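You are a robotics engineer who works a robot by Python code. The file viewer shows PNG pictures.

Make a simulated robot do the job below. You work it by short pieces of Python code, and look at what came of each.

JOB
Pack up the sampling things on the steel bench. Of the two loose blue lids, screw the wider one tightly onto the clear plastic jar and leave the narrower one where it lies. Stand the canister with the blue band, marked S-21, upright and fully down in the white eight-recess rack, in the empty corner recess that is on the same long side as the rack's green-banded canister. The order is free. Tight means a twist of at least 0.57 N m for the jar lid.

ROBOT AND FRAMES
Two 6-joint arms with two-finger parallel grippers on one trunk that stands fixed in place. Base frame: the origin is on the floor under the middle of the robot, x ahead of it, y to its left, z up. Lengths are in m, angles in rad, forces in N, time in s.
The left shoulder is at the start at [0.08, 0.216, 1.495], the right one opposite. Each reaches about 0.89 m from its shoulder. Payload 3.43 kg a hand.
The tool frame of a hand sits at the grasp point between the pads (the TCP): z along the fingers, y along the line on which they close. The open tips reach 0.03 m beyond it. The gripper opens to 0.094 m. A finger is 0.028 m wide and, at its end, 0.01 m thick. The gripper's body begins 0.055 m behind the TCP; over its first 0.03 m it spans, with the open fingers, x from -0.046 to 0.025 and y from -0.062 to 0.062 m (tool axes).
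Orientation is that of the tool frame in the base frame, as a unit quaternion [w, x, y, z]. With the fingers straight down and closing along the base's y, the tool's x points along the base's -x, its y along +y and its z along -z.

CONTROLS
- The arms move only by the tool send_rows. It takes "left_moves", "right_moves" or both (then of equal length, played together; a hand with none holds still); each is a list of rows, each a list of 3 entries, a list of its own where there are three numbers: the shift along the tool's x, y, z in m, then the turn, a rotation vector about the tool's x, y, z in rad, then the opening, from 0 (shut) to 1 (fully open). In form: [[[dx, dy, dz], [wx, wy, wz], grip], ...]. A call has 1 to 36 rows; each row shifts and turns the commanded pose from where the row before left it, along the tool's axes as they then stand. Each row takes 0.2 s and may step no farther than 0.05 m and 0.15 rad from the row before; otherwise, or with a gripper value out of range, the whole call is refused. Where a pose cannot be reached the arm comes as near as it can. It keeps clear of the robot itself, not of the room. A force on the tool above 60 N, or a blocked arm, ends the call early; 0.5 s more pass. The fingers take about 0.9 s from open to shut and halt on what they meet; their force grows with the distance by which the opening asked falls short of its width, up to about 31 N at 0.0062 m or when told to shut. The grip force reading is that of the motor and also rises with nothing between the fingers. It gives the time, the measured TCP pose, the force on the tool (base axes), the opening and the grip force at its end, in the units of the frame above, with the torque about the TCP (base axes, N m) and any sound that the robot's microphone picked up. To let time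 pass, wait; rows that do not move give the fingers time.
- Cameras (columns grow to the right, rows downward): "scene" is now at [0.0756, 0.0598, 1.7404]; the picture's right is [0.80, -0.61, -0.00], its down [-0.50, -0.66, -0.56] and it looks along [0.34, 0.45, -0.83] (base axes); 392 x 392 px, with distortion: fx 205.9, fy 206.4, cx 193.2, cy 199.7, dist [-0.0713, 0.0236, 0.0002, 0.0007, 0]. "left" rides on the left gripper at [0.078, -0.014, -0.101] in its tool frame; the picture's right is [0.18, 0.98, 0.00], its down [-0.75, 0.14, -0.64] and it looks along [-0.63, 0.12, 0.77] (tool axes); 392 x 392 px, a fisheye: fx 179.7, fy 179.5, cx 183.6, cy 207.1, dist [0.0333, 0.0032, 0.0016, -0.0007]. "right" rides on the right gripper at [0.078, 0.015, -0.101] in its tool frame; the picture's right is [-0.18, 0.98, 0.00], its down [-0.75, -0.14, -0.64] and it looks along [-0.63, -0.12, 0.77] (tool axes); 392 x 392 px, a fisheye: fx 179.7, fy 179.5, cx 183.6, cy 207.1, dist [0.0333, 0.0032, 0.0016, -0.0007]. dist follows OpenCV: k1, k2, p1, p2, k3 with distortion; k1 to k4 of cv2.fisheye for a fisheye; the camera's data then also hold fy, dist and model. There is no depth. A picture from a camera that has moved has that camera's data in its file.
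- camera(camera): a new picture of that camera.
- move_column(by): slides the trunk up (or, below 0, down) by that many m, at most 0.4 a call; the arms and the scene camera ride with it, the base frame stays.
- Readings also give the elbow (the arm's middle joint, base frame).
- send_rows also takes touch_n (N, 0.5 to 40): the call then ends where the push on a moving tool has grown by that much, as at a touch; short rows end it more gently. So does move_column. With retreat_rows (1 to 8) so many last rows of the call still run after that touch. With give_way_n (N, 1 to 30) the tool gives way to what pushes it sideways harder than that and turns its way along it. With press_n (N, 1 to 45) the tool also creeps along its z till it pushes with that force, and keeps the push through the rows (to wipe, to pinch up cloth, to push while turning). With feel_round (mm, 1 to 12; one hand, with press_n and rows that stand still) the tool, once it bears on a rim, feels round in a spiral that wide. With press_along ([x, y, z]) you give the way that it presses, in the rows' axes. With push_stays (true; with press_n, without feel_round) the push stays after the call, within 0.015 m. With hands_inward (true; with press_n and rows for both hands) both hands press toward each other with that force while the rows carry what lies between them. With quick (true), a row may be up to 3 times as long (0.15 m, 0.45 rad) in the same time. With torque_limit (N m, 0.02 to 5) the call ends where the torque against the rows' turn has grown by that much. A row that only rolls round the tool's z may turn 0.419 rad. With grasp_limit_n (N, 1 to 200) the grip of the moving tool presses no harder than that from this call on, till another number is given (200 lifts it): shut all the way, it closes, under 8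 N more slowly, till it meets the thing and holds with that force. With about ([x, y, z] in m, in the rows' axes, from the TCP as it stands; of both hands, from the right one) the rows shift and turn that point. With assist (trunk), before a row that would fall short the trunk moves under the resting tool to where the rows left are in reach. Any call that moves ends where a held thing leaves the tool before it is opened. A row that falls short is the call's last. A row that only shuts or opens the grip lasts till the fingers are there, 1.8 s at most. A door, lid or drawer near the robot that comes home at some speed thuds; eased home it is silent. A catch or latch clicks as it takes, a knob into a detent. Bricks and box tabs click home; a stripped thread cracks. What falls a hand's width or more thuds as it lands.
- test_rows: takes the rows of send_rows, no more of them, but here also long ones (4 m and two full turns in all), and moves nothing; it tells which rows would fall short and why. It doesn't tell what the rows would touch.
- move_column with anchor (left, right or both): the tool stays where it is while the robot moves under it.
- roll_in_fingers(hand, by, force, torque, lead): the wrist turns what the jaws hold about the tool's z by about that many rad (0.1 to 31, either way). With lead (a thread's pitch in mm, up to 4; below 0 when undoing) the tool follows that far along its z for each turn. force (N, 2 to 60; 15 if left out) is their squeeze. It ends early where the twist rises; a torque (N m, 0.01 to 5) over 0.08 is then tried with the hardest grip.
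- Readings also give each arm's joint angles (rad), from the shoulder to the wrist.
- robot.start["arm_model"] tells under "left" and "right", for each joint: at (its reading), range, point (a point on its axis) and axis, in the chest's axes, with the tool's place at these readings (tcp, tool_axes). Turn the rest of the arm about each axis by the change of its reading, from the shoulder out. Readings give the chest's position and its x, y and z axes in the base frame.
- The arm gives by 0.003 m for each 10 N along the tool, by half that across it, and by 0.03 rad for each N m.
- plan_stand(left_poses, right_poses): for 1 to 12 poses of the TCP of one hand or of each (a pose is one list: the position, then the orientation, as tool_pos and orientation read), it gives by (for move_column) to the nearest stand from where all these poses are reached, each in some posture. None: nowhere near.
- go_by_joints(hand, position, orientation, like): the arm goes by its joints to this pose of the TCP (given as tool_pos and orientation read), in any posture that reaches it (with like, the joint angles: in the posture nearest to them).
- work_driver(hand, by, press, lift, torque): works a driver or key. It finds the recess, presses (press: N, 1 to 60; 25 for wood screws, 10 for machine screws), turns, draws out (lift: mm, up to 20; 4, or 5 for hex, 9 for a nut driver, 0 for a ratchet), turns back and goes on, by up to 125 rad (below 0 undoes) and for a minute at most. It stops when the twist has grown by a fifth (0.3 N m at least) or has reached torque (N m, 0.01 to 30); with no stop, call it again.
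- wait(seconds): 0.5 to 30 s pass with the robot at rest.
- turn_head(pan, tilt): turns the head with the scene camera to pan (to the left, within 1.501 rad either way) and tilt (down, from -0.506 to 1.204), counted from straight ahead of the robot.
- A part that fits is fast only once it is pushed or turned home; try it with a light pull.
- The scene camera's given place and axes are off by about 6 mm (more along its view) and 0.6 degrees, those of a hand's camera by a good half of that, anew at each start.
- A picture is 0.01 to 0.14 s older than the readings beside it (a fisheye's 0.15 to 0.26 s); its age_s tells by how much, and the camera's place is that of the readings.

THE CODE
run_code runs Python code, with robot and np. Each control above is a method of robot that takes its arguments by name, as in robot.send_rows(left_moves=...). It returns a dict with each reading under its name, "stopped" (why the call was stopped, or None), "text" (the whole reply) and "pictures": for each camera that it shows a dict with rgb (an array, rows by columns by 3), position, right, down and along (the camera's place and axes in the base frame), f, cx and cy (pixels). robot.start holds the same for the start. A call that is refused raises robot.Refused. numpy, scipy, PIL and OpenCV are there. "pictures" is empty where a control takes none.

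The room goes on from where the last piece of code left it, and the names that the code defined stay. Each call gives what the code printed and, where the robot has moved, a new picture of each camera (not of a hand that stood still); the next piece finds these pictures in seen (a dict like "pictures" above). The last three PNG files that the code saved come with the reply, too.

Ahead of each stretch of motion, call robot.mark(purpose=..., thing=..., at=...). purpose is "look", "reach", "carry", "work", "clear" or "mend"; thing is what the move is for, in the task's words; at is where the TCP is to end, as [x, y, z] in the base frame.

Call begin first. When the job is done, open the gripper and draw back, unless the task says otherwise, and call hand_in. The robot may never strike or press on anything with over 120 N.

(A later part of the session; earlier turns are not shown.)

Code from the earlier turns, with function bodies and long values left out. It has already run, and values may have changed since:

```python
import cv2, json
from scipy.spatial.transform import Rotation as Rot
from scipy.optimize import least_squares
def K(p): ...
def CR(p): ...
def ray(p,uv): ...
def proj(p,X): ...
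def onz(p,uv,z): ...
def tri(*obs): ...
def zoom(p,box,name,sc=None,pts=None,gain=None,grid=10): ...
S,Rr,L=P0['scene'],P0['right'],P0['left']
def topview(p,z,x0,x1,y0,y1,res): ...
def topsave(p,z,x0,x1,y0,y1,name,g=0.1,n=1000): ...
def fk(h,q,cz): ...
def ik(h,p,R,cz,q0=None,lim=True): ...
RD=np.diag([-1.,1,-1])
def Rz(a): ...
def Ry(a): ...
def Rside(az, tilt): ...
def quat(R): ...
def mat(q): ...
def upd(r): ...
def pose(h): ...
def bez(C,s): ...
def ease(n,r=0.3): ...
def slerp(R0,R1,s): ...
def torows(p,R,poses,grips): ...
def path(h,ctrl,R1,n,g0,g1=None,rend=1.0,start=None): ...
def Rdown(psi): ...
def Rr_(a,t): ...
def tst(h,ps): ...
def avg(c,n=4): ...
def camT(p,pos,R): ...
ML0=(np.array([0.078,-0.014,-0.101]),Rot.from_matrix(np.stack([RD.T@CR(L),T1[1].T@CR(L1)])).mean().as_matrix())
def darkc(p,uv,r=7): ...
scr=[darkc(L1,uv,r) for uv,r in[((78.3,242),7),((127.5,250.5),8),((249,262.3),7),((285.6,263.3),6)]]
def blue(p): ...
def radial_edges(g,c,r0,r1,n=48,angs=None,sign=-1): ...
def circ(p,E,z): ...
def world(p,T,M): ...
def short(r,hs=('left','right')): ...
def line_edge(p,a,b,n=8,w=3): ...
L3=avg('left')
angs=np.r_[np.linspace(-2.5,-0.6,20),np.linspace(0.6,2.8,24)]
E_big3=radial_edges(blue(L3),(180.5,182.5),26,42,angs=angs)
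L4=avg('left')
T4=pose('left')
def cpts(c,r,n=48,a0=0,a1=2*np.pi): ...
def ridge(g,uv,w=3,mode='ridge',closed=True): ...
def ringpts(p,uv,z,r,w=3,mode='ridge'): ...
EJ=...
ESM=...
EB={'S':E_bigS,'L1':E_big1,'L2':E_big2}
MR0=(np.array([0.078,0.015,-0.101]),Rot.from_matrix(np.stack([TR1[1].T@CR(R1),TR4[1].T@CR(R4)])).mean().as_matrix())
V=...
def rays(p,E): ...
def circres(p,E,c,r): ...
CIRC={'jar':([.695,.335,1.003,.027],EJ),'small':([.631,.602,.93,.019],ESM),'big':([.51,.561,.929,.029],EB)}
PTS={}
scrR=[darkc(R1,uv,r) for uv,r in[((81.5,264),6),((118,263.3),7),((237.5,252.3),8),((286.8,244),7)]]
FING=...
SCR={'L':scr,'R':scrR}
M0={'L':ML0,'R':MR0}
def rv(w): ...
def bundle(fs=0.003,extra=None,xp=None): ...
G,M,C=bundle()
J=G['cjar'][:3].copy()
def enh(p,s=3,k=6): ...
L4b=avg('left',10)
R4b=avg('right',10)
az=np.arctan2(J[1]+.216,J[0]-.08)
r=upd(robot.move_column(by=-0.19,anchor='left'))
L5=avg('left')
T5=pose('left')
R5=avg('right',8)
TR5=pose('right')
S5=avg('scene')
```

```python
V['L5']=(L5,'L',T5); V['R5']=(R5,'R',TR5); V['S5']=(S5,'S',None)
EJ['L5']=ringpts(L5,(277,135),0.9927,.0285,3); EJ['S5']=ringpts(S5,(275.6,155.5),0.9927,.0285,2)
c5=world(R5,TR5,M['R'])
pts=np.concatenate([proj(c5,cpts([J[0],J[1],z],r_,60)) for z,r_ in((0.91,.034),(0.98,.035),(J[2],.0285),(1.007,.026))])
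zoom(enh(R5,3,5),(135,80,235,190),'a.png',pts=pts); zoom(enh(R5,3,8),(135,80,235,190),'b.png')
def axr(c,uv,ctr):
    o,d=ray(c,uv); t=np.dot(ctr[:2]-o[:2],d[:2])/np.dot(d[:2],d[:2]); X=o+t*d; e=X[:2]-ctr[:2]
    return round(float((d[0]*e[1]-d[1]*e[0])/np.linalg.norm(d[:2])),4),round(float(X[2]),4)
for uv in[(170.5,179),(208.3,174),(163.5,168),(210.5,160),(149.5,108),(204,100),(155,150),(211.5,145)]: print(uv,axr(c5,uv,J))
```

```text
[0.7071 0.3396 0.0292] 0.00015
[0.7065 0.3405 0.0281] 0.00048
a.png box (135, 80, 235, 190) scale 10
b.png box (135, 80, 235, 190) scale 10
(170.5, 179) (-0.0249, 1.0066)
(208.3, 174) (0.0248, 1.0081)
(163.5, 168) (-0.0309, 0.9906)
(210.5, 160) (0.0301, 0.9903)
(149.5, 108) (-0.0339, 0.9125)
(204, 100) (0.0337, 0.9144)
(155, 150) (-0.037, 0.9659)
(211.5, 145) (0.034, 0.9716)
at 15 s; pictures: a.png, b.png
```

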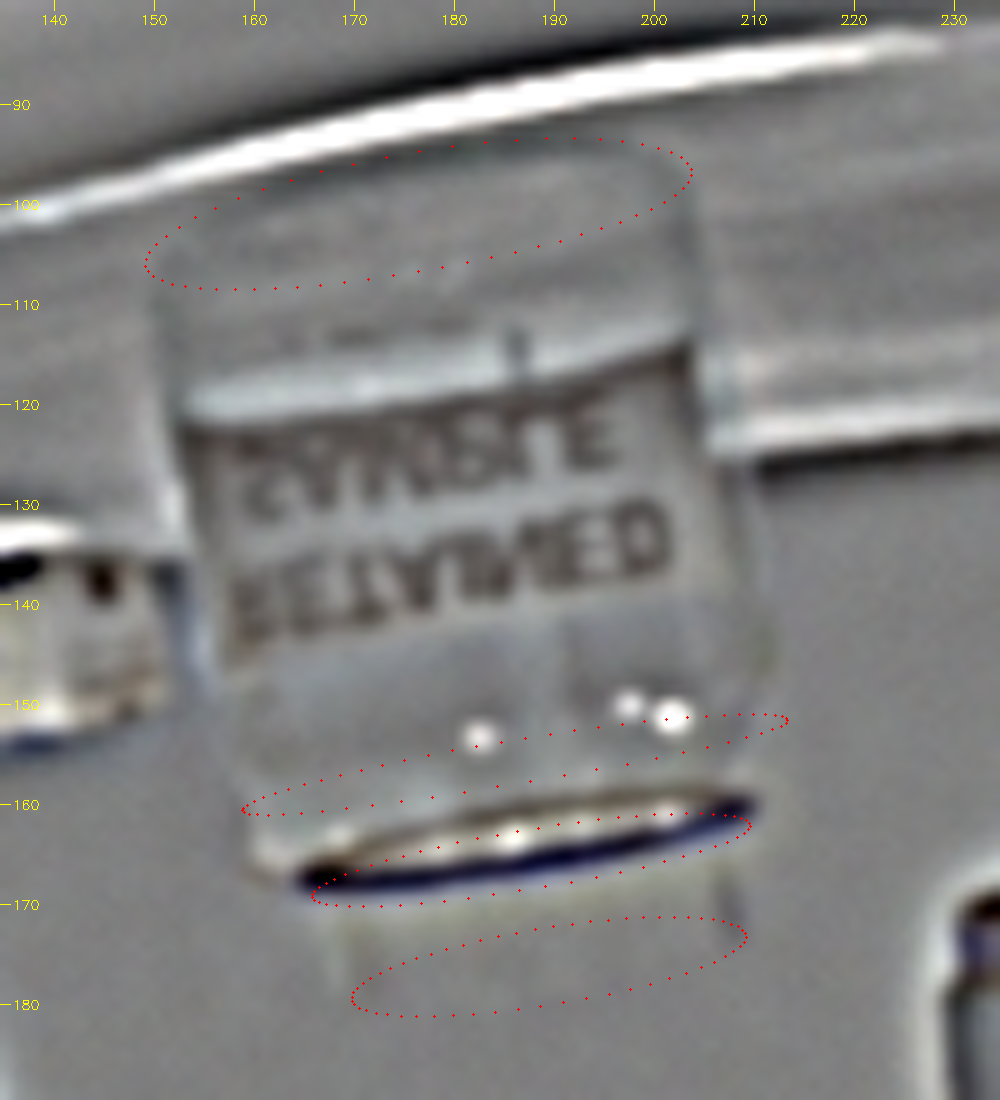

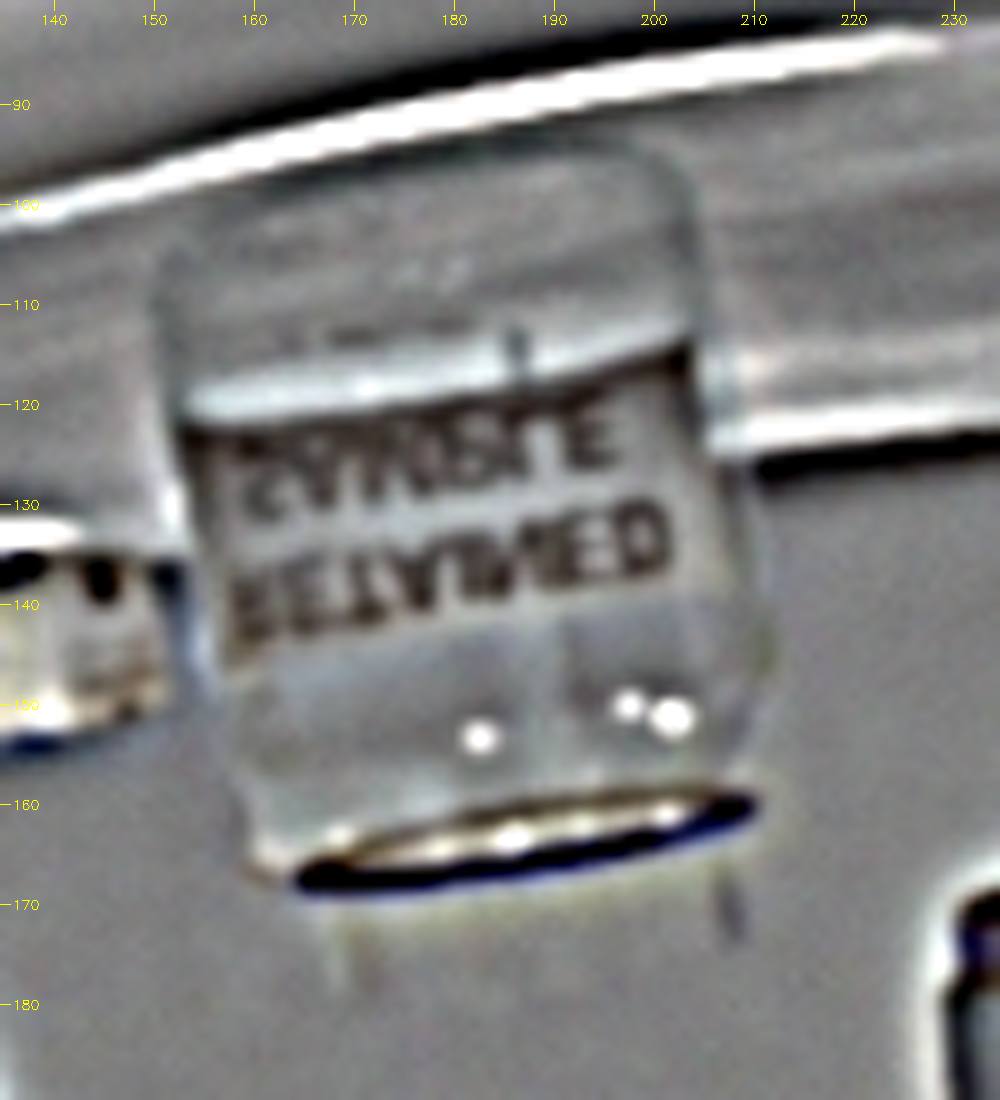

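```python
EJ['R5']=np.array([(166,167.8),(172,167.8),(180,167.0),(190,165.3),(200,163.0),(207,160.9),(208.7,160),(165,167.4),(202,159.2),(195,159.8),(187,161),(178,163)],float)
G,M,C=bundle(); J=G['cjar'][:3].copy()
cl=camT(L,*M['L'])
for uv in[(113,153),(103,167),(92,169),(70,205),(249,174),(259,192),(267,195),(288,238)]:
    o,d=ray(cl,uv); print(uv,o+d*(0.0135-o[0])/d[0])
T=G['TT']['L4']
def box(x0,x1,y0,y1,z0,z1,n=12):
    P=[]
    for a in(x0,x1):
        for b in(y0,y1): P+=[(a,b,c) for c in np.linspace(z0,z1,n)]
        for c in(z0,z1): P+=[(a,b,c) for b in np.linspace(y0,y1,n)]
    for b in(y0,y1):
        for c in(z0,z1): P+=[(a,b,c) for a in np.linspace(x0,x1,n)]
    return np.array(P)
Pt=np.r_[box(-.046,-.02,-.02,.02,-.09,-.055),cpts([0,0,.021],.03),cpts([0,0,.035],.03)]
zoom(R4b,(195,40,305,170),'a.png',gain=1,pts=proj(C['R4'],Pt@T[1].T+T[0]))
E_big5=radial_edges(blue(L5),(180.5,182.5),26,42,angs=angs)
print([(z,circ(cl,E_big5,z)) for z in(.018,.02,.022)])
```

```text
{'prior': 59.4, 'fingL': 5.6, 'scrL': 1.8, 'fingR': 4.0, 'scrR': 2.4, 'jarS': 0.8, 'jarR1': 3.8, 'jarL4': 2.9, 'jarR4': 2.8, 'jarL5': 2.7, 'jarS5': 0.8, 'jarR5': 318.9, 'smallS': 1.3, 'smallR1': 4.6, 'smallL1': 1.6, 'smallL2': 1.5, 'smallL3': 1.9, 'smallL4': 4.9, 'smallR4': 1.6, 'bigS': 1.3, 'bigL1': 1.2, 'bigL2': 3.2}
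mL [0.0011 0.003  0.0053 0.0013 0.0001 0.0028] +- [0.0004 0.0006 0.001  0.0032 0.0024 0.002 ]
fL [0.0004] +- [0.0027]
mR [-0.0012  0.0035  0.0045  0.0136 -0.0007 -0.0028] +- [0.0004 0.0006 0.0009 0.0029 0.0027 0.0016]
fR [0.0041] +- [0.0023]
mS [-0.0005  0.0005 -0.0004  0.0008 -0.001   0.004 ] +- [0.0043 0.0041 0.0047 0.0041 0.0043 0.0041]
fS [-0.] +- [0.0029]
oR [0.0018 0.001  0.0033] +- [0.001 0.001 0.001]
fing [0.0133 0.0286 0.0006] +- [0.0002 0.0008 0.0003]
scr [ 0.0226 -0.0647  0.0215  0.0392] +- [0.0011 0.001  0.0005 0.0009]
cjar [0.7034 0.3392 0.9941 0.0283] +- [0.0006 0.0006 0.0009 0.0001]
csmall [0.6359 0.6071 0.9253 0.0195] +- [0.0006 0.0006 0.0011 0.0001]
cbig [0.5094 0.5645 0.9243 0.03  ] +- [0.0005 0.0009 0.002  0.0003]
{'L': array([ 0.0726, -0.0119, -0.0988]), 'R': array([ 0.0728,  0.0128, -0.0998])}
(113, 153) [ 0.0135 -0.0561  0.0263]
(103, 167) [ 0.0135 -0.0553  0.0031]
(92, 169) [ 0.0135 -0.0617 -0.0011]
(70, 205) [ 0.0135 -0.0586 -0.0376]
(249, 174) [0.0135 0.0548 0.0284]
(259, 192) [0.0135 0.0545 0.0021]
(267, 195) [0.0135 0.0607 0.0002]
(288, 238) [ 0.0135  0.0588 -0.0411]
a.png box (195, 40, 305, 170) scale 8
[(0.018, (array([-0.0029, -0.0007,  0.0296]), 0.00139)), (0.02, (array([-0.0042, -0.0005,  0.0301]), 0.00141)), (0.022, (array([-0.0055, -0.0003,  0.0306]), 0.00144))]
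at 15 s; pictures: a.png
```

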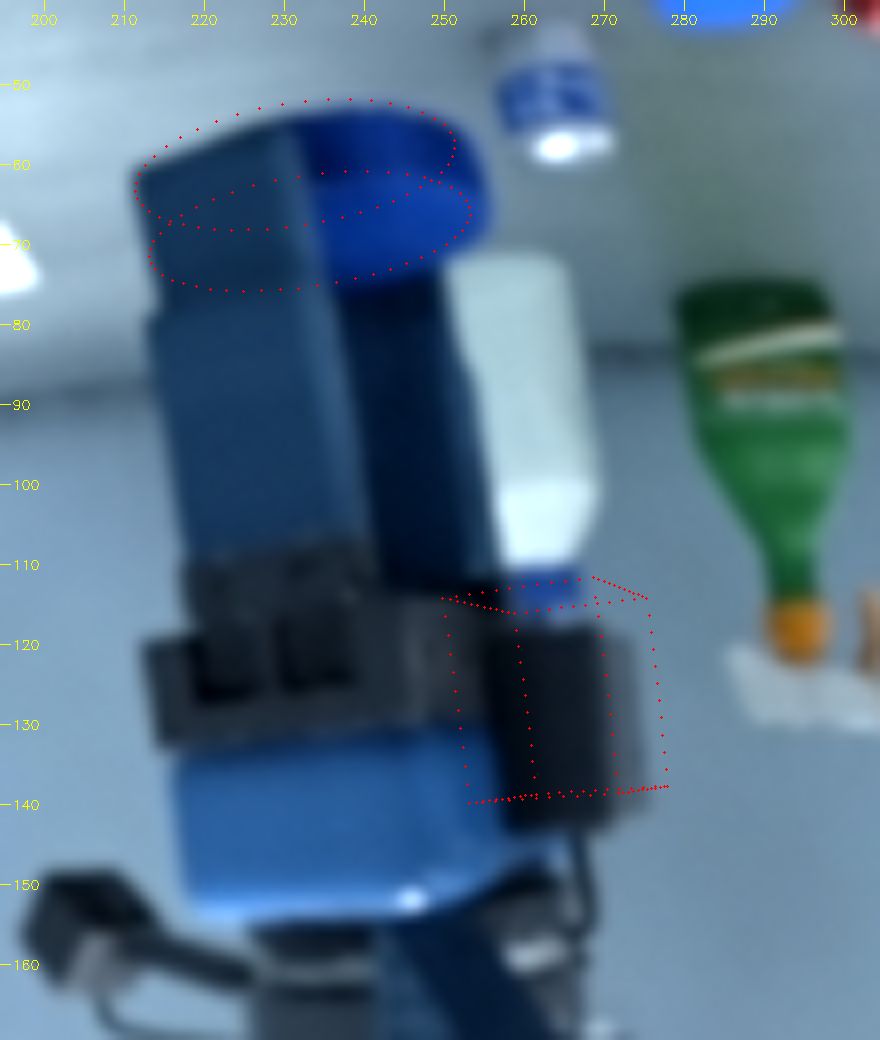

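```python
def curveres(U,E):
    i=np.argmin(((E[:,None]-U[None])**2).sum(2),1); n=len(U)
    t=U[(i+1)%n]-U[i-1]; t/=np.linalg.norm(t,axis=1)[:,None]; e=E-U[i]
    return e[:,0]*t[:,1]-e[:,1]*t[:,0]
def circres(p,E,c,r): return curveres(proj(p,cpts(c,r,240)),E)
CIRC['jar']=([.7034,.3382,.991,.0285],EJ); CIRC['small']=([.636,.6065,.925,.0196],ESM); CIRC['big']=([.5094,.564,.924,.03],EB)
def ex(g,M,C,out):
    h=g['hand']; T=g['TT']['L3']; w=T[0]+T[1]@h
    out['handL3']=circres(camT(C['L3'],*M['L']),E_big3,h,g['cbig'][3])/.3*np.sqrt(6/len(E_big3))
    d=T[1].T@(w-g['cbig'][:3]); out['handbig']=np.array([d[0]/.0005,d[2]/.0005])
XP={'hand':([0,0,.021],[.01,.0003,.01])}
G,M,C=bundle(extra=ex,xp=XP); J=G['cjar'][:3].copy()
```

```text
{'prior': 20.3, 'fingL': 2.8, 'scrL': 0.6, 'fingR': 2.5, 'scrR': 1.2, 'jarS': 1.3, 'jarR1': 1.2, 'jarL4': 1.3, 'jarR4': 0.7, 'jarL5': 1.3, 'jarS5': 1.4, 'jarR5': 5.1, 'smallS': 1.3, 'smallR1': 3.0, 'smallL1': 1.6, 'smallL2': 1.6, 'smallL3': 1.8, 'smallL4': 4.4, 'smallR4': 2.1, 'bigS': 1.6, 'bigL1': 1.1, 'bigL2': 2.6, 'handL3': 4.2, 'handbig': 0.0}
mL [ 0.0011  0.0013  0.0051 -0.0069  0.0009  0.002 ] +- [0.0004 0.0006 0.001  0.0032 0.0024 0.002 ]
fL [-0.0003] +- [0.0027]
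mR [-0.0015  0.0012  0.0043 -0.0027  0.0018  0.0003] +- [0.0004 0.0006 0.0009 0.003  0.0027 0.0017]
fR [0.0012] +- [0.0023]
mS [-0.0011  0.0018 -0.0017  0.0015 -0.0012  0.0068] +- [0.0043 0.0041 0.0047 0.0041 0.0043 0.004 ]
fS [-0.0003] +- [0.0029]
oR [-0.0015 -0.0006  0.0018] +- [0.001 0.001 0.001]
fing [0.0135 0.0291 0.0007] +- [0.0002 0.0008 0.0003]
scr [ 0.0237 -0.0642  0.0216  0.0394] +- [0.0011 0.001  0.0005 0.0009]
cjar [0.7034 0.3384 0.9926 0.0286] +- [0.0006 0.0006 0.0009 0.0001]
csmall [0.6356 0.6067 0.9254 0.0195] +- [0.0006 0.0006 0.0011 0.0001]
cbig [0.5092 0.5645 0.9236 0.0302] +- [0.0005 0.0008 0.0016 0.0003]
hand [-0.0043 -0.0001  0.0209] +- [0.0009 0.0002 0.0015]
{'L': array([ 0.074 , -0.0121, -0.098 ]), 'R': array([ 0.0747,  0.0128, -0.0984])}
at 15 s; pictures: none, as the robot has not moved
```

```python
H=np.array([-0.004,0,0.021]); PSI=3.02; D2=0.022
az=np.arctan2(J[1]+.216,J[0]-.08); RG=Rr_(az,0.33)
pg=np.r_[J[:2],0.958]-0.017*RG[:,2]-G['oR']*0.7
pl=np.r_[J[:2]-(Rdown(PSI)@H)[:2],1.049+D2]
rl=path('left',[[0.69,0.40,1.07],pl],Rdown(PSI),10,0.0)
rr_=path('right',[pg+[0,0,D2]],RG,10,1.0)
t=robot.test_rows(left_moves=rl,right_moves=rr_)['text']; print(t,pg,pl)
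if t.startswith('every row'):
    robot.mark(purpose='reach',thing='the clear plastic jar, with the wider blue lid brought over it',at=pg.tolist())
    r=upd(robot.send_rows(left_moves=rl,right_moves=rr_)); short(r)
    if r['stopped'] is None:
        r=upd(robot.move_column(by=-D2)); short(r)
    L6=avg('left'); T6=pose('left'); R6=avg('right',6); TR6=pose('right')
    zoom(L6,(110,90,260,230),'a.png'); zoom(R6,(100,100,280,250),'b.png',gain=1)
```

```text
max step 0.0146 0.01
max step 0.0128 0.001
every row is in reach [0.6924 0.3282 0.9622] [0.7074 0.338  1.071 ]
stopped: None
clock: 17.1
left_tool_pos: [0.7082, 0.339, 1.0688]
left_orientation: [-0.001, 0.998, -0.06, 0.0]
left_wrist_force: [-1.1, 0.1, -0.2]
left_torque: [0.01, -0.01, -0.02]
left_width: 0.0598
left_grasp_force: 31.2
left_joint angles: [0.194, 1.061, 0.0, 0.925, 0.0, -1.986, 2.827]
right_tool_pos: [0.6915, 0.3287, 0.9848]
right_orientation: [0.545, -0.29, 0.759, 0.207]
right_wrist_force: [0.1, 0.2, 0.1]
right_torque: [0.03, -0.04, 0.02]
right_width: 0.0939
right_grasp_force: 0.0
right_joint angles: [-0.724, 0.984, 0.0, 0.372, 0.04, -0.11, -0.042]
left joints allow a turn about the tool's z of: [5.76, -0.175]
right joints allow a turn about the tool's z of: [2.967, -3.316]
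chest position: [0.0002, 0.0005, 1.3254]
stopped: None
clock: 18.1
left_tool_pos: [0.7085, 0.339, 1.0477]
left_orientation: [-0.001, 0.998, -0.06, 0.0]
left_wrist_force: [0.2, 0.1, -0.4]
left_torque: [-0.01, -0.02, 0.0]
left_width: 0.0598
left_grasp_force: 31.0
left_joint angles: [0.192, 1.059, 0.0, 0.932, 0.0, -1.99, 2.827]
right_tool_pos: [0.6919, 0.3287, 0.9616]
right_orientation: [0.545, -0.291, 0.759, 0.208]
right_wrist_force: [1.0, 0.1, -0.1]
right_torque: [0.01, -0.01, -0.02]
right_width: 0.0939
right_grasp_force: 0.0
right_joint angles: [-0.724, 0.983, 0.0, 0.372, 0.044, -0.112, -0.047]
chest position: [-0.0002, 0.0004, 1.3019]
a.png box (110, 90, 260, 230) scale 7
b.png box (100, 100, 280, 250) scale 6
at 18 s; pictures: scene, right, left, a.png, b.png
```

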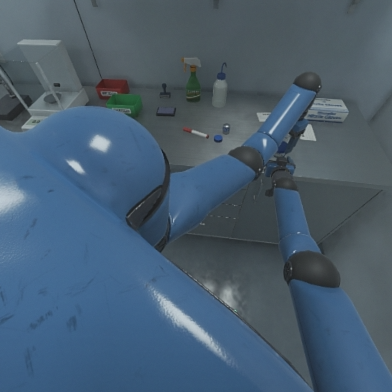

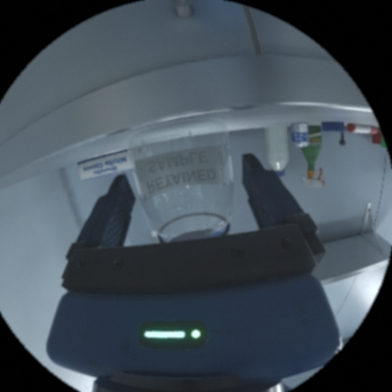

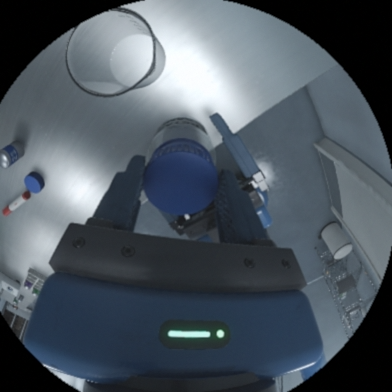

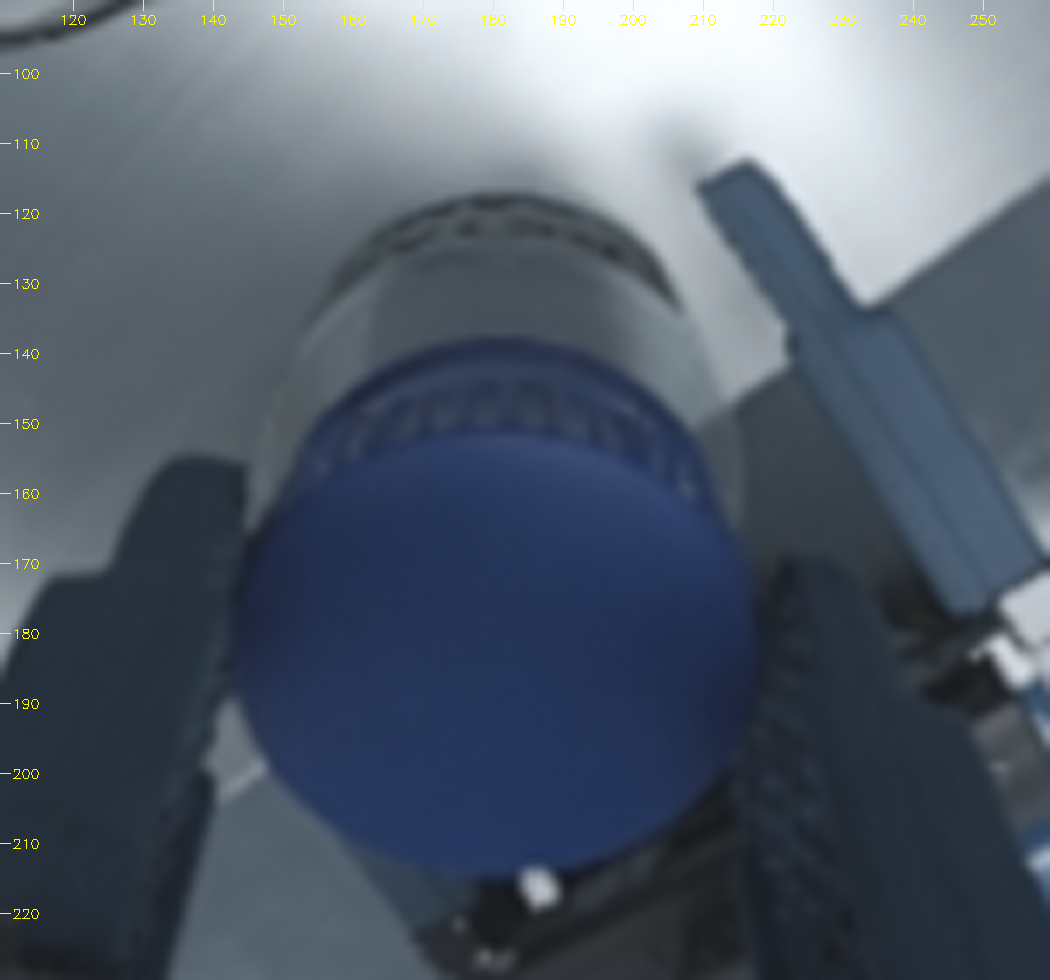

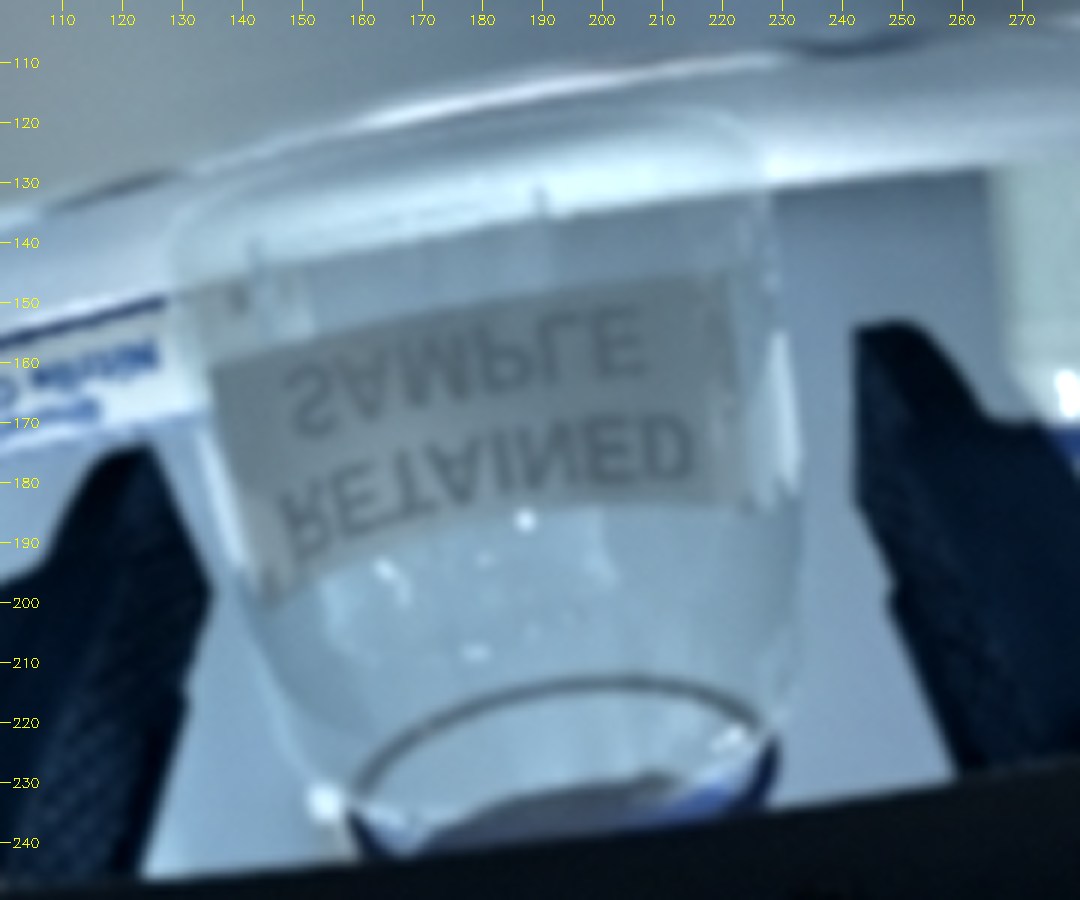

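```python
def RW(p,T): return world(p,(T[0]+G['oR'],T[1]),M['R'])
def LW(p,T): return world(p,T,M['L'])
c6=RW(R6,TR6)
for uv in[(127.5,142),(134,180),(228,132),(233.5,185),(157.5,234),(229.5,224)]: print(uv,axr(c6,uv,J))
off=TR6[1].T@(np.r_[J[:2],.958]-TR6[0]-G['oR']); print('jar in right tool',off)
if abs(off[1])<0.003:
    robot.mark(purpose='reach',thing='the clear plastic jar (hold it)',at=pg.tolist())
    Z=[0,0,0]
    r=upd(robot.send_rows(right_moves=[[Z,Z,g] for g in(0.88,0.78,0.72,0.0)])); short(r)
    L7=avg('left',6); T7=pose('left'); R7=avg('right',6); TR7=pose('right')
    lid=lambda T,z,r_:(cpts([H[0],H[1],z],r_,60))@T[1].T+T[0]
    zoom(L7,(130,105,235,225),'a.png',gain=1,pts=proj(LW(L7,T7),np.r_[cpts(J-[0,0,.0015],.0298,60),lid(T7,.021,.0302)]))
    zoom(R7,(115,110,255,250),'b.png',gain=1,pts=proj(RW(R7,TR7),np.r_[cpts(J,.0286,60),lid(T7,.035,.0302)]))
```

```text
(127.5, 142) (-0.0339, 0.9175)
(134, 180) (-0.0355, 0.9449)
(228, 132) (0.038, 0.923)
(233.5, 185) (0.0376, 0.9614)
(157.5, 234) (-0.0286, 0.9925)
(229.5, 224) (0.0321, 0.9943)
jar in right tool [-0.0001 -0.001   0.0175]
stopped: None
clock: 19.7
left_tool_pos: [0.7085, 0.3391, 1.0473]
left_orientation: [-0.001, 0.998, -0.06, 0.0]
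left_wrist_force: [-0.3, -0.2, 0.4]
left_mean force: [0.09, 0.11, -0.14]
left_torque: [0.01, 0.01, -0.02]
left_width: 0.0598
left_grasp_force: 30.3
left_joint angles: [0.194, 1.059, 0.0, 0.932, 0.0, -1.99, 2.827]
right_tool_pos: [0.6924, 0.3292, 0.9616]
right_orientation: [0.544, -0.289, 0.76, 0.208]
right_wrist_force: [-0.1, -0.6, 0.5]
right_mean force: [-0.02, 0.15, 0.22]
right_torque: [-0.01, -0.05, -0.01]
right_width: 0.0701
right_grasp_force: 31.2
right_joint angles: [-0.724, 0.993, 0.0, 0.351, 0.054, -0.103, -0.054]
right joints allow a turn about the tool's z of: [2.967, -3.316]
chest position: [0.0, 0.0005, 1.3019]
a.png box (130, 105, 235, 225) scale 9
b.png box (115, 110, 255, 250) scale 7
at 20 s; pictures: scene, right, a.png, b.png
```

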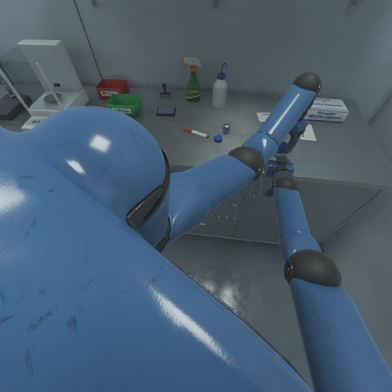

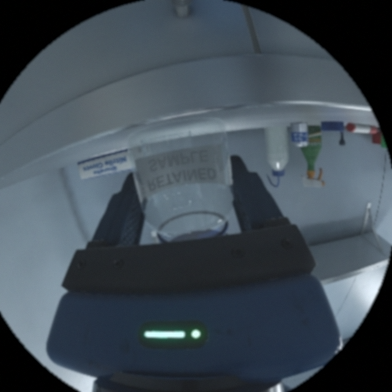

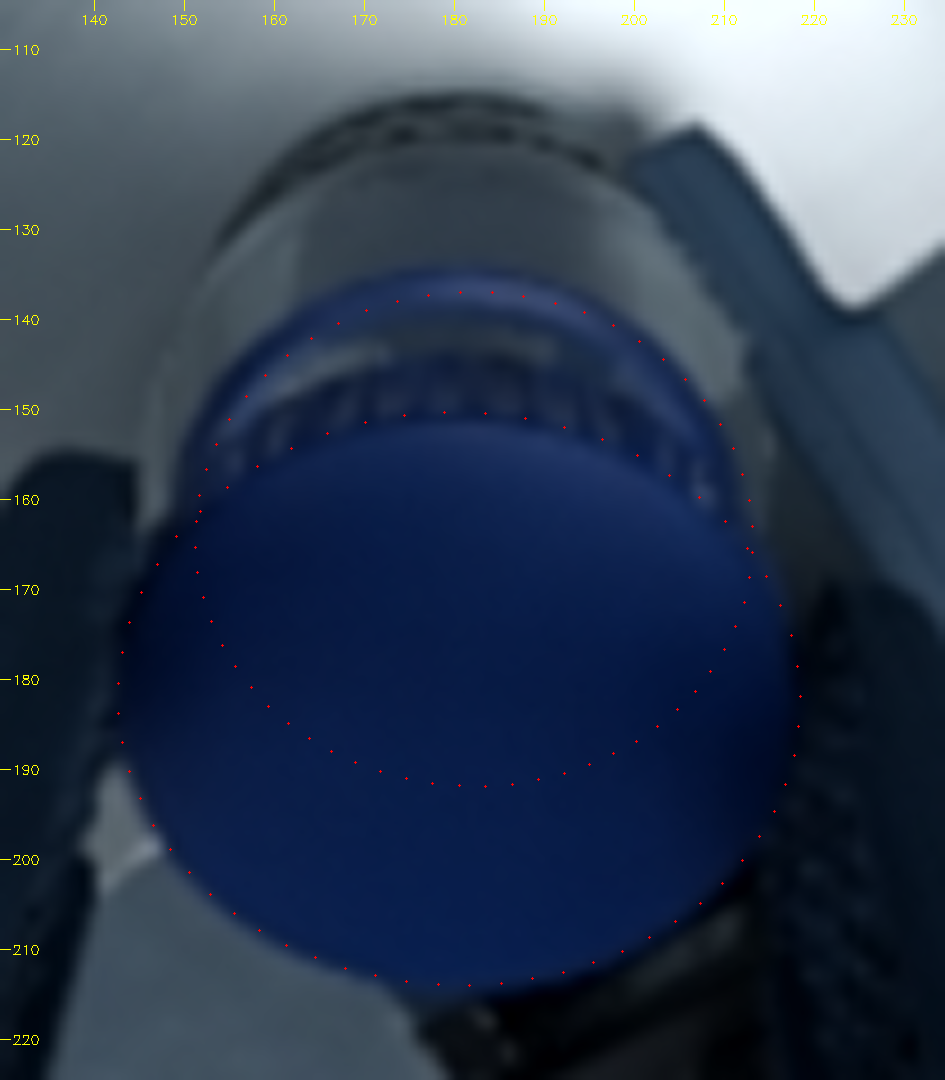

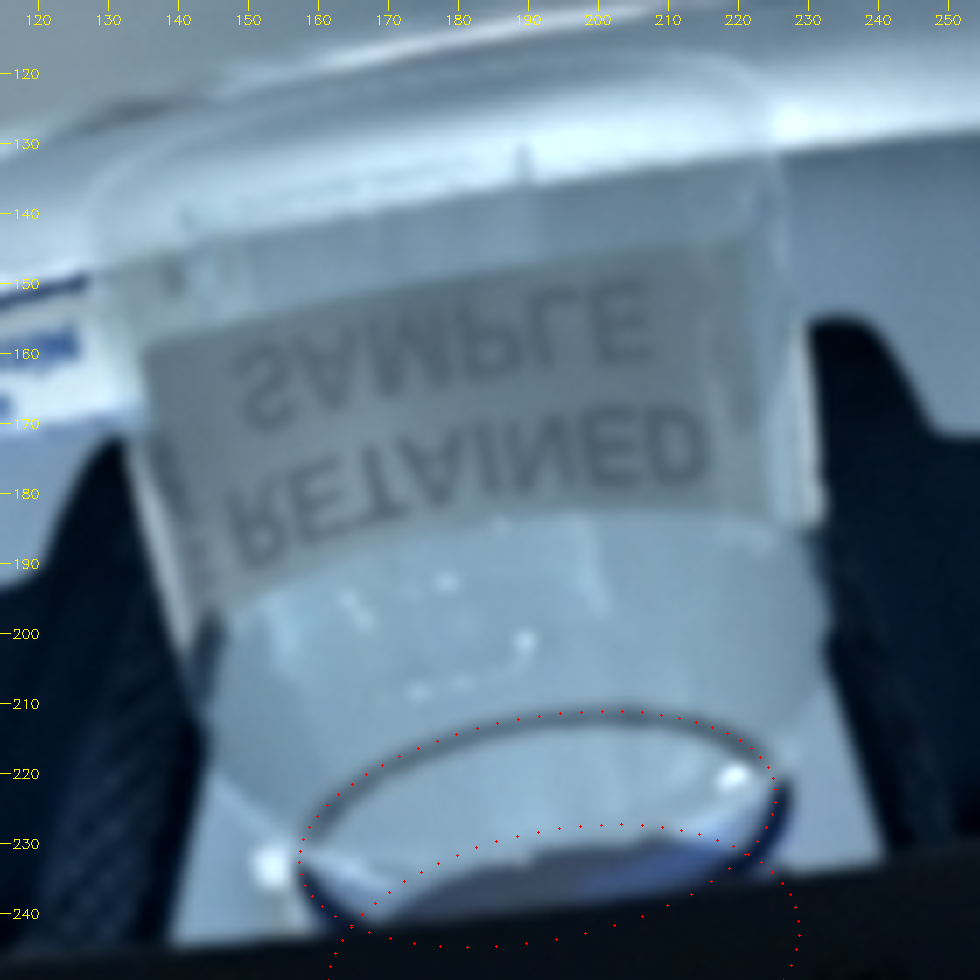

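```python
def lblue(p):
    a=p['rgb'].astype(np.float32)+3; return np.log(a[...,2])-np.log(0.5*(a[...,0]+a[...,1]))
def arcfit(p,cam,c,r,a0,a1,g,w=3,mode='edge',fixr=True,n=30):
    c=np.array(c,float)
    for _ in range(3):
        E=ridge(g,proj(cam,cpts(c,r,n,a0,a1)),w,mode,closed=False)
        s=least_squares(lambda x:circres(cam,E,[x[0],x[1],c[2]],r if fixr else x[2]),[c[0],c[1],r],x_scale=1e-3,loss='soft_l1',f_scale=.3)
        c[:2]=s.x[:2]; r=r if fixr else s.x[2]
    return c,r,E,np.std(s.fun)
L7b=avg('left',6)
for nm,p,T in(('6',L6,T6),('7',L7,T7),('7b',L7b,T7)):
    c0=J-[0,0,.0015]+([0.003,0.001,0] if nm!='6' else [0,0,0])
    c,r_,E,sd=arcfit(p,LW(p,T),c0,.0298,-1.25,1.1,blue(p),2.5); print(nm,c,r_,sd)
    print('   free r',arcfit(p,LW(p,T),c0,.0298,-1.25,1.1,blue(p),2.5,fixr=False)[:2])
c,r_,E5,sd=arcfit(L5,C['L5'],J,.03,0,6.28,blue(L5),2.5,fixr=False,n=60); print('L5 outer',c,r_,sd)
cl=camT(L,*M['L'])
for nm,p in(('3',L3),('4',L4),('5',L5),('6',L6),('7',L7b)):
    Ea=ridge(blue(p),proj(cl,cpts([-.0045,0,.021],.0302,24,-1.0,1.05)),2.5,'edge',False)
    Eb=ridge(blue(p),proj(cl,cpts([-.0045,0,.021],.0302,24,2.1,4.3)),2.5,'edge',False)
    print(nm,circ(cl,np.r_[Ea,Eb],.021))
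zoom(L7b,(130,105,235,225),'a.png',gain=1,pts=np.r_[E,Ea,Eb])
```

```text
6 [0.7028 0.3396 0.9911] 0.0298 0.34213942105473694
   free r (array([0.7018, 0.3395, 0.9911]), np.float64(0.0306668905619527))
7 [0.7059 0.3405 0.9911] 0.0298 0.14752328613824975
   free r (array([0.7055, 0.3405, 0.9911]), np.float64(0.030126346083300965))
7b [0.7059 0.3404 0.9911] 0.0298 0.13240564018335227
   free r (array([0.7056, 0.3405, 0.9911]), np.float64(0.030042580010201863))
L5 outer [0.7032 0.3382 0.9926] 0.030738252553247147 0.09764618904265046
3 (array([-0.0044, -0.0002,  0.0303]), 0.0002)
4 (array([-0.0043, -0.0002,  0.0303]), 0.00028)
5 (array([-0.0044, -0.0002,  0.0304]), 0.00027)
6 (array([-0.0045,  0.0002,  0.0306]), 0.00026)
7 (array([-0.0045,  0.0003,  0.0306]), 0.00025)
a.png box (130, 105, 235, 225) scale 9
at 20 s; pictures: a.png
```

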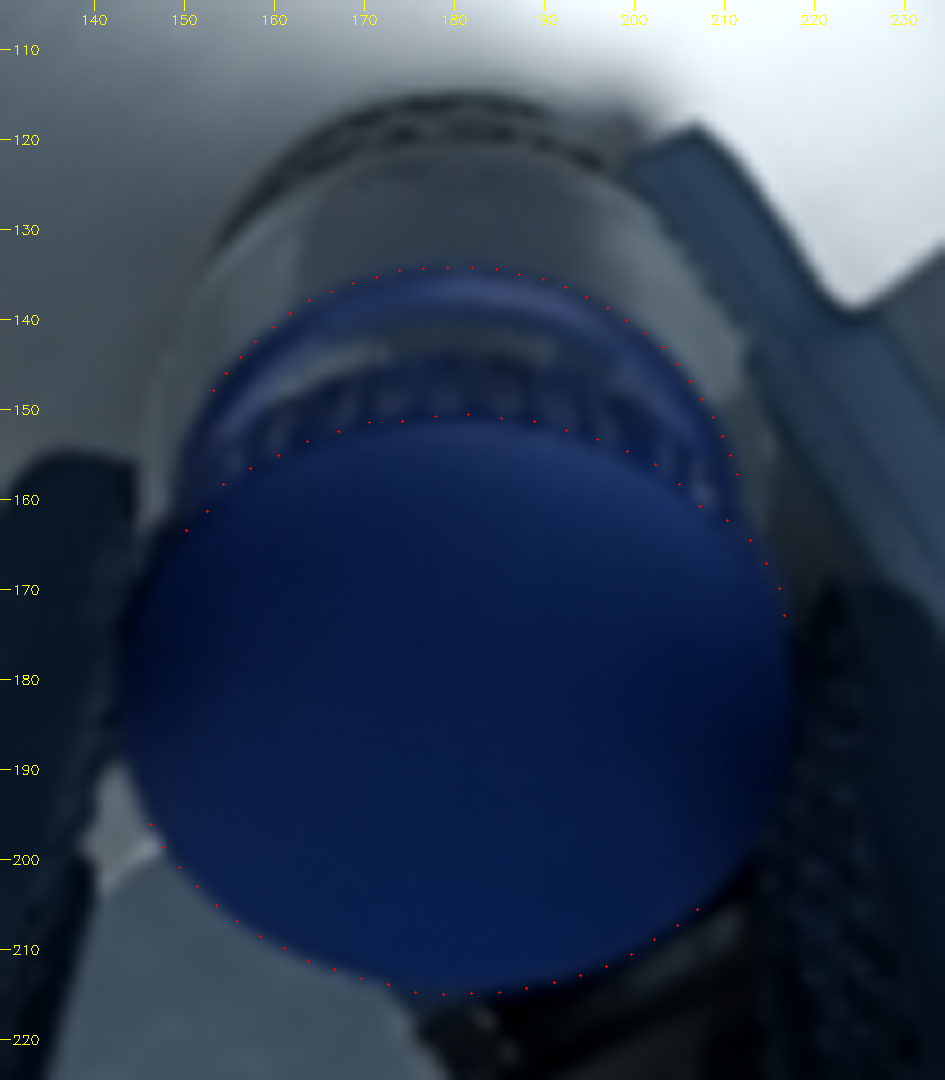

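```python
H=np.array([-0.0044,0,0.021]); J2=np.array([0.7060,0.3402])
p,R=pose('left'); tgt=np.r_[J2-(R@H)[:2],1.027]
robot.mark(purpose='carry',thing='the wider blue lid, set on the jar neck',at=[float(tgt[0]),float(tgt[1]),1.033])
zs=np.arange(p[2]-0.001,1.0265,-0.0015)
ps=[(np.r_[p[:2]+(tgt[:2]-p[:2])*min(1,(i+1)/2),z],R) for i,z in enumerate(zs)]
r=upd(robot.send_rows(left_moves=torows(p,R,ps,[0]*len(ps)),touch_n=4)); short(r)
L8=avg('left',6); T8=pose('left'); R8=avg('right',6); TR8=pose('right')
zoom(L8,(130,105,235,225),'a.png',gain=1,pts=proj(LW(L8,T8),np.r_[cpts([*J2,.9911],.0298,60),lid(T8,.021,.0302)]))
zoom(R8,(115,110,255,250),'b.png',gain=1,pts=proj(RW(R8,TR8),np.r_[cpts([*J2,.9926],.0286,60),lid(T8,.035,.0302)]))
```

```text
stopped: stopped in row 7 (left hand): the force on the tool changed by as much as was asked; the commanded pose now lies on the row's line, as far along as the tool got
clock: 21.6
left_tool_pos: [0.7111, 0.3384, 1.0414]
left_orientation: [-0.001, 0.998, -0.06, 0.0]
left_wrist_force: [-0.4, 0.4, 0.7]
left_torque: [0.0, 0.01, 0.01]
left_width: 0.0598
left_grasp_force: 31.1
left_joint angles: [0.195, 1.063, 0.0, 0.906, 0.0, -1.967, 2.826]
right_tool_pos: [0.6924, 0.329, 0.9614]
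right_orientation: [0.544, -0.291, 0.759, 0.208]
right_wrist_force: [0.4, -0.2, 2.0]
right_torque: [0.01, -0.01, 0.01]
right_width: 0.0701
right_grasp_force: 30.8
right_joint angles: [-0.724, 0.995, 0.0, 0.346, 0.054, -0.098, -0.058]
left joints allow a turn about the tool's z of: [5.76, -0.175]
chest position: [-0.0002, 0.0004, 1.3019]
stopped in row 7 (left hand): the force on the tool changed by as much as was asked; the commanded pose now lies on the row's line, as far along as the tool got
a.png box (130, 105, 235, 225) scale 9
b.png box (115, 110, 255, 250) scale 7
at 22 s; pictures: scene, left, a.png, b.png
```

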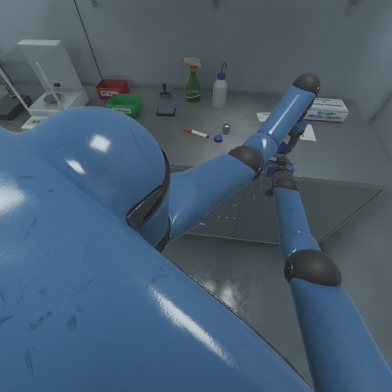

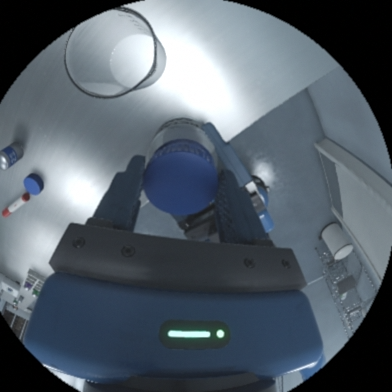

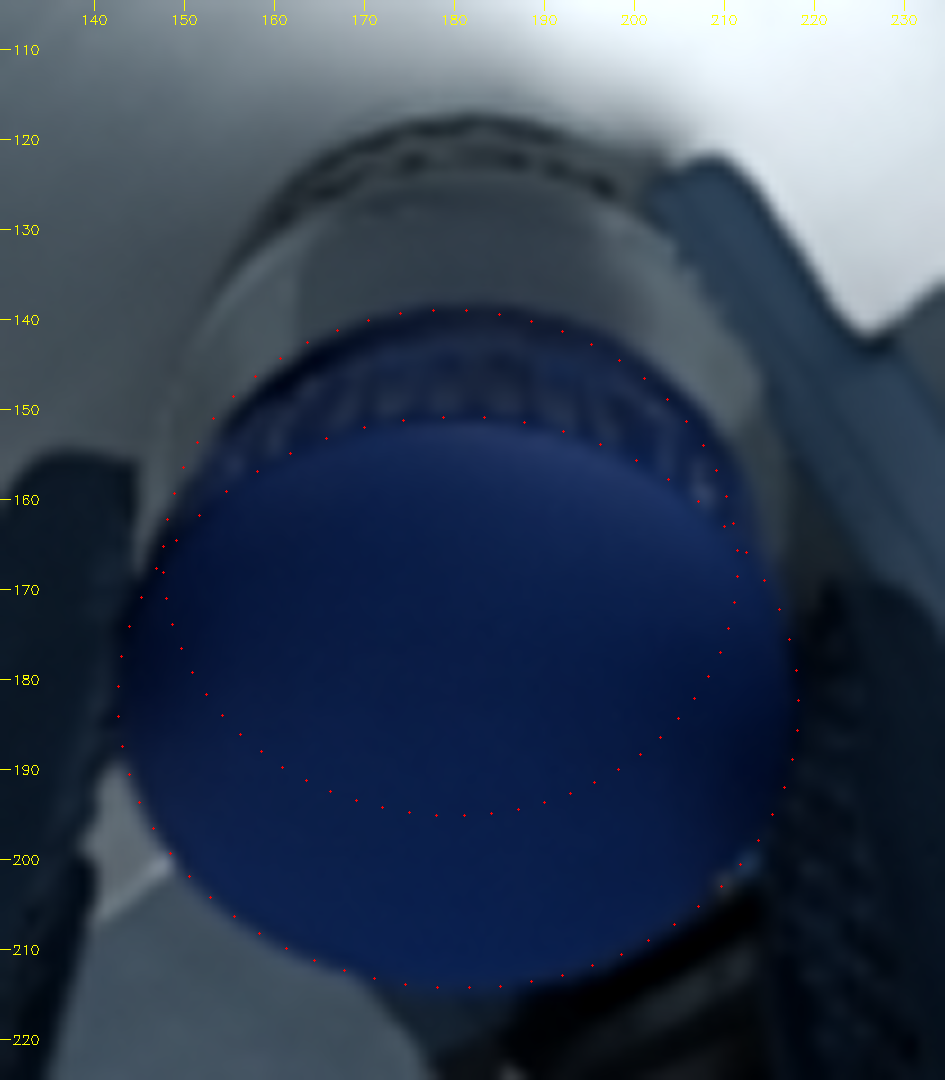

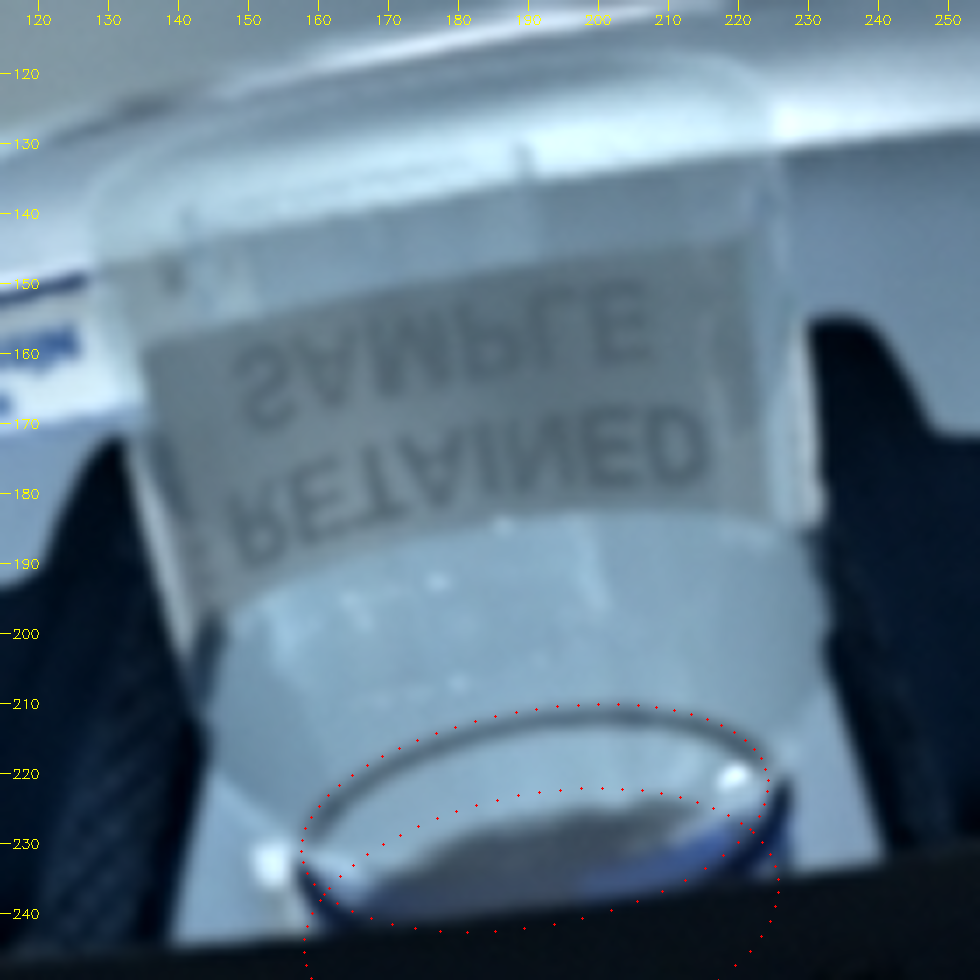

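```python
def ringoff(p,T):
    c,r_,E,sd=arcfit(p,LW(p,T),[*J2,.9911],.0298,np.arctan2(T[1][1,0],T[1][0,0])-1.0,np.arctan2(T[1][1,0],T[1][0,0])+1.1,blue(p),2.5)
    return T[1].T@(c-T[0]),c,sd,E
for p,T in((L7b,T7),(L8,T8)): o=ringoff(p,T); print(o[:3],p['position'])
R8b=avg('right',10)
zoom(R8b,(148,200,238,250),'a.png',gain=1); zoom(enh(R8b,3,5),(148,200,238,250),'b.png'); zoom(L8,(138,125,223,180),'c.png',gain=1,pts=o[3])
```

```text
(array([-0.0027, -0.001 ,  0.0562]), array([0.7059, 0.3405, 0.9911]), np.float64(0.10164895173807226)) [0.787  0.3429 1.1495]
(array([-0.0044,  0.0012,  0.0503]), array([0.7066, 0.3378, 0.9911]), np.float64(0.543620943926491)) [0.7887 0.3454 1.1437]
a.png box (148, 200, 238, 250) scale 12
b.png box (148, 200, 238, 250) scale 12
c.png box (138, 125, 223, 180) scale 12
at 22 s; pictures: a.png, b.png, c.png
```

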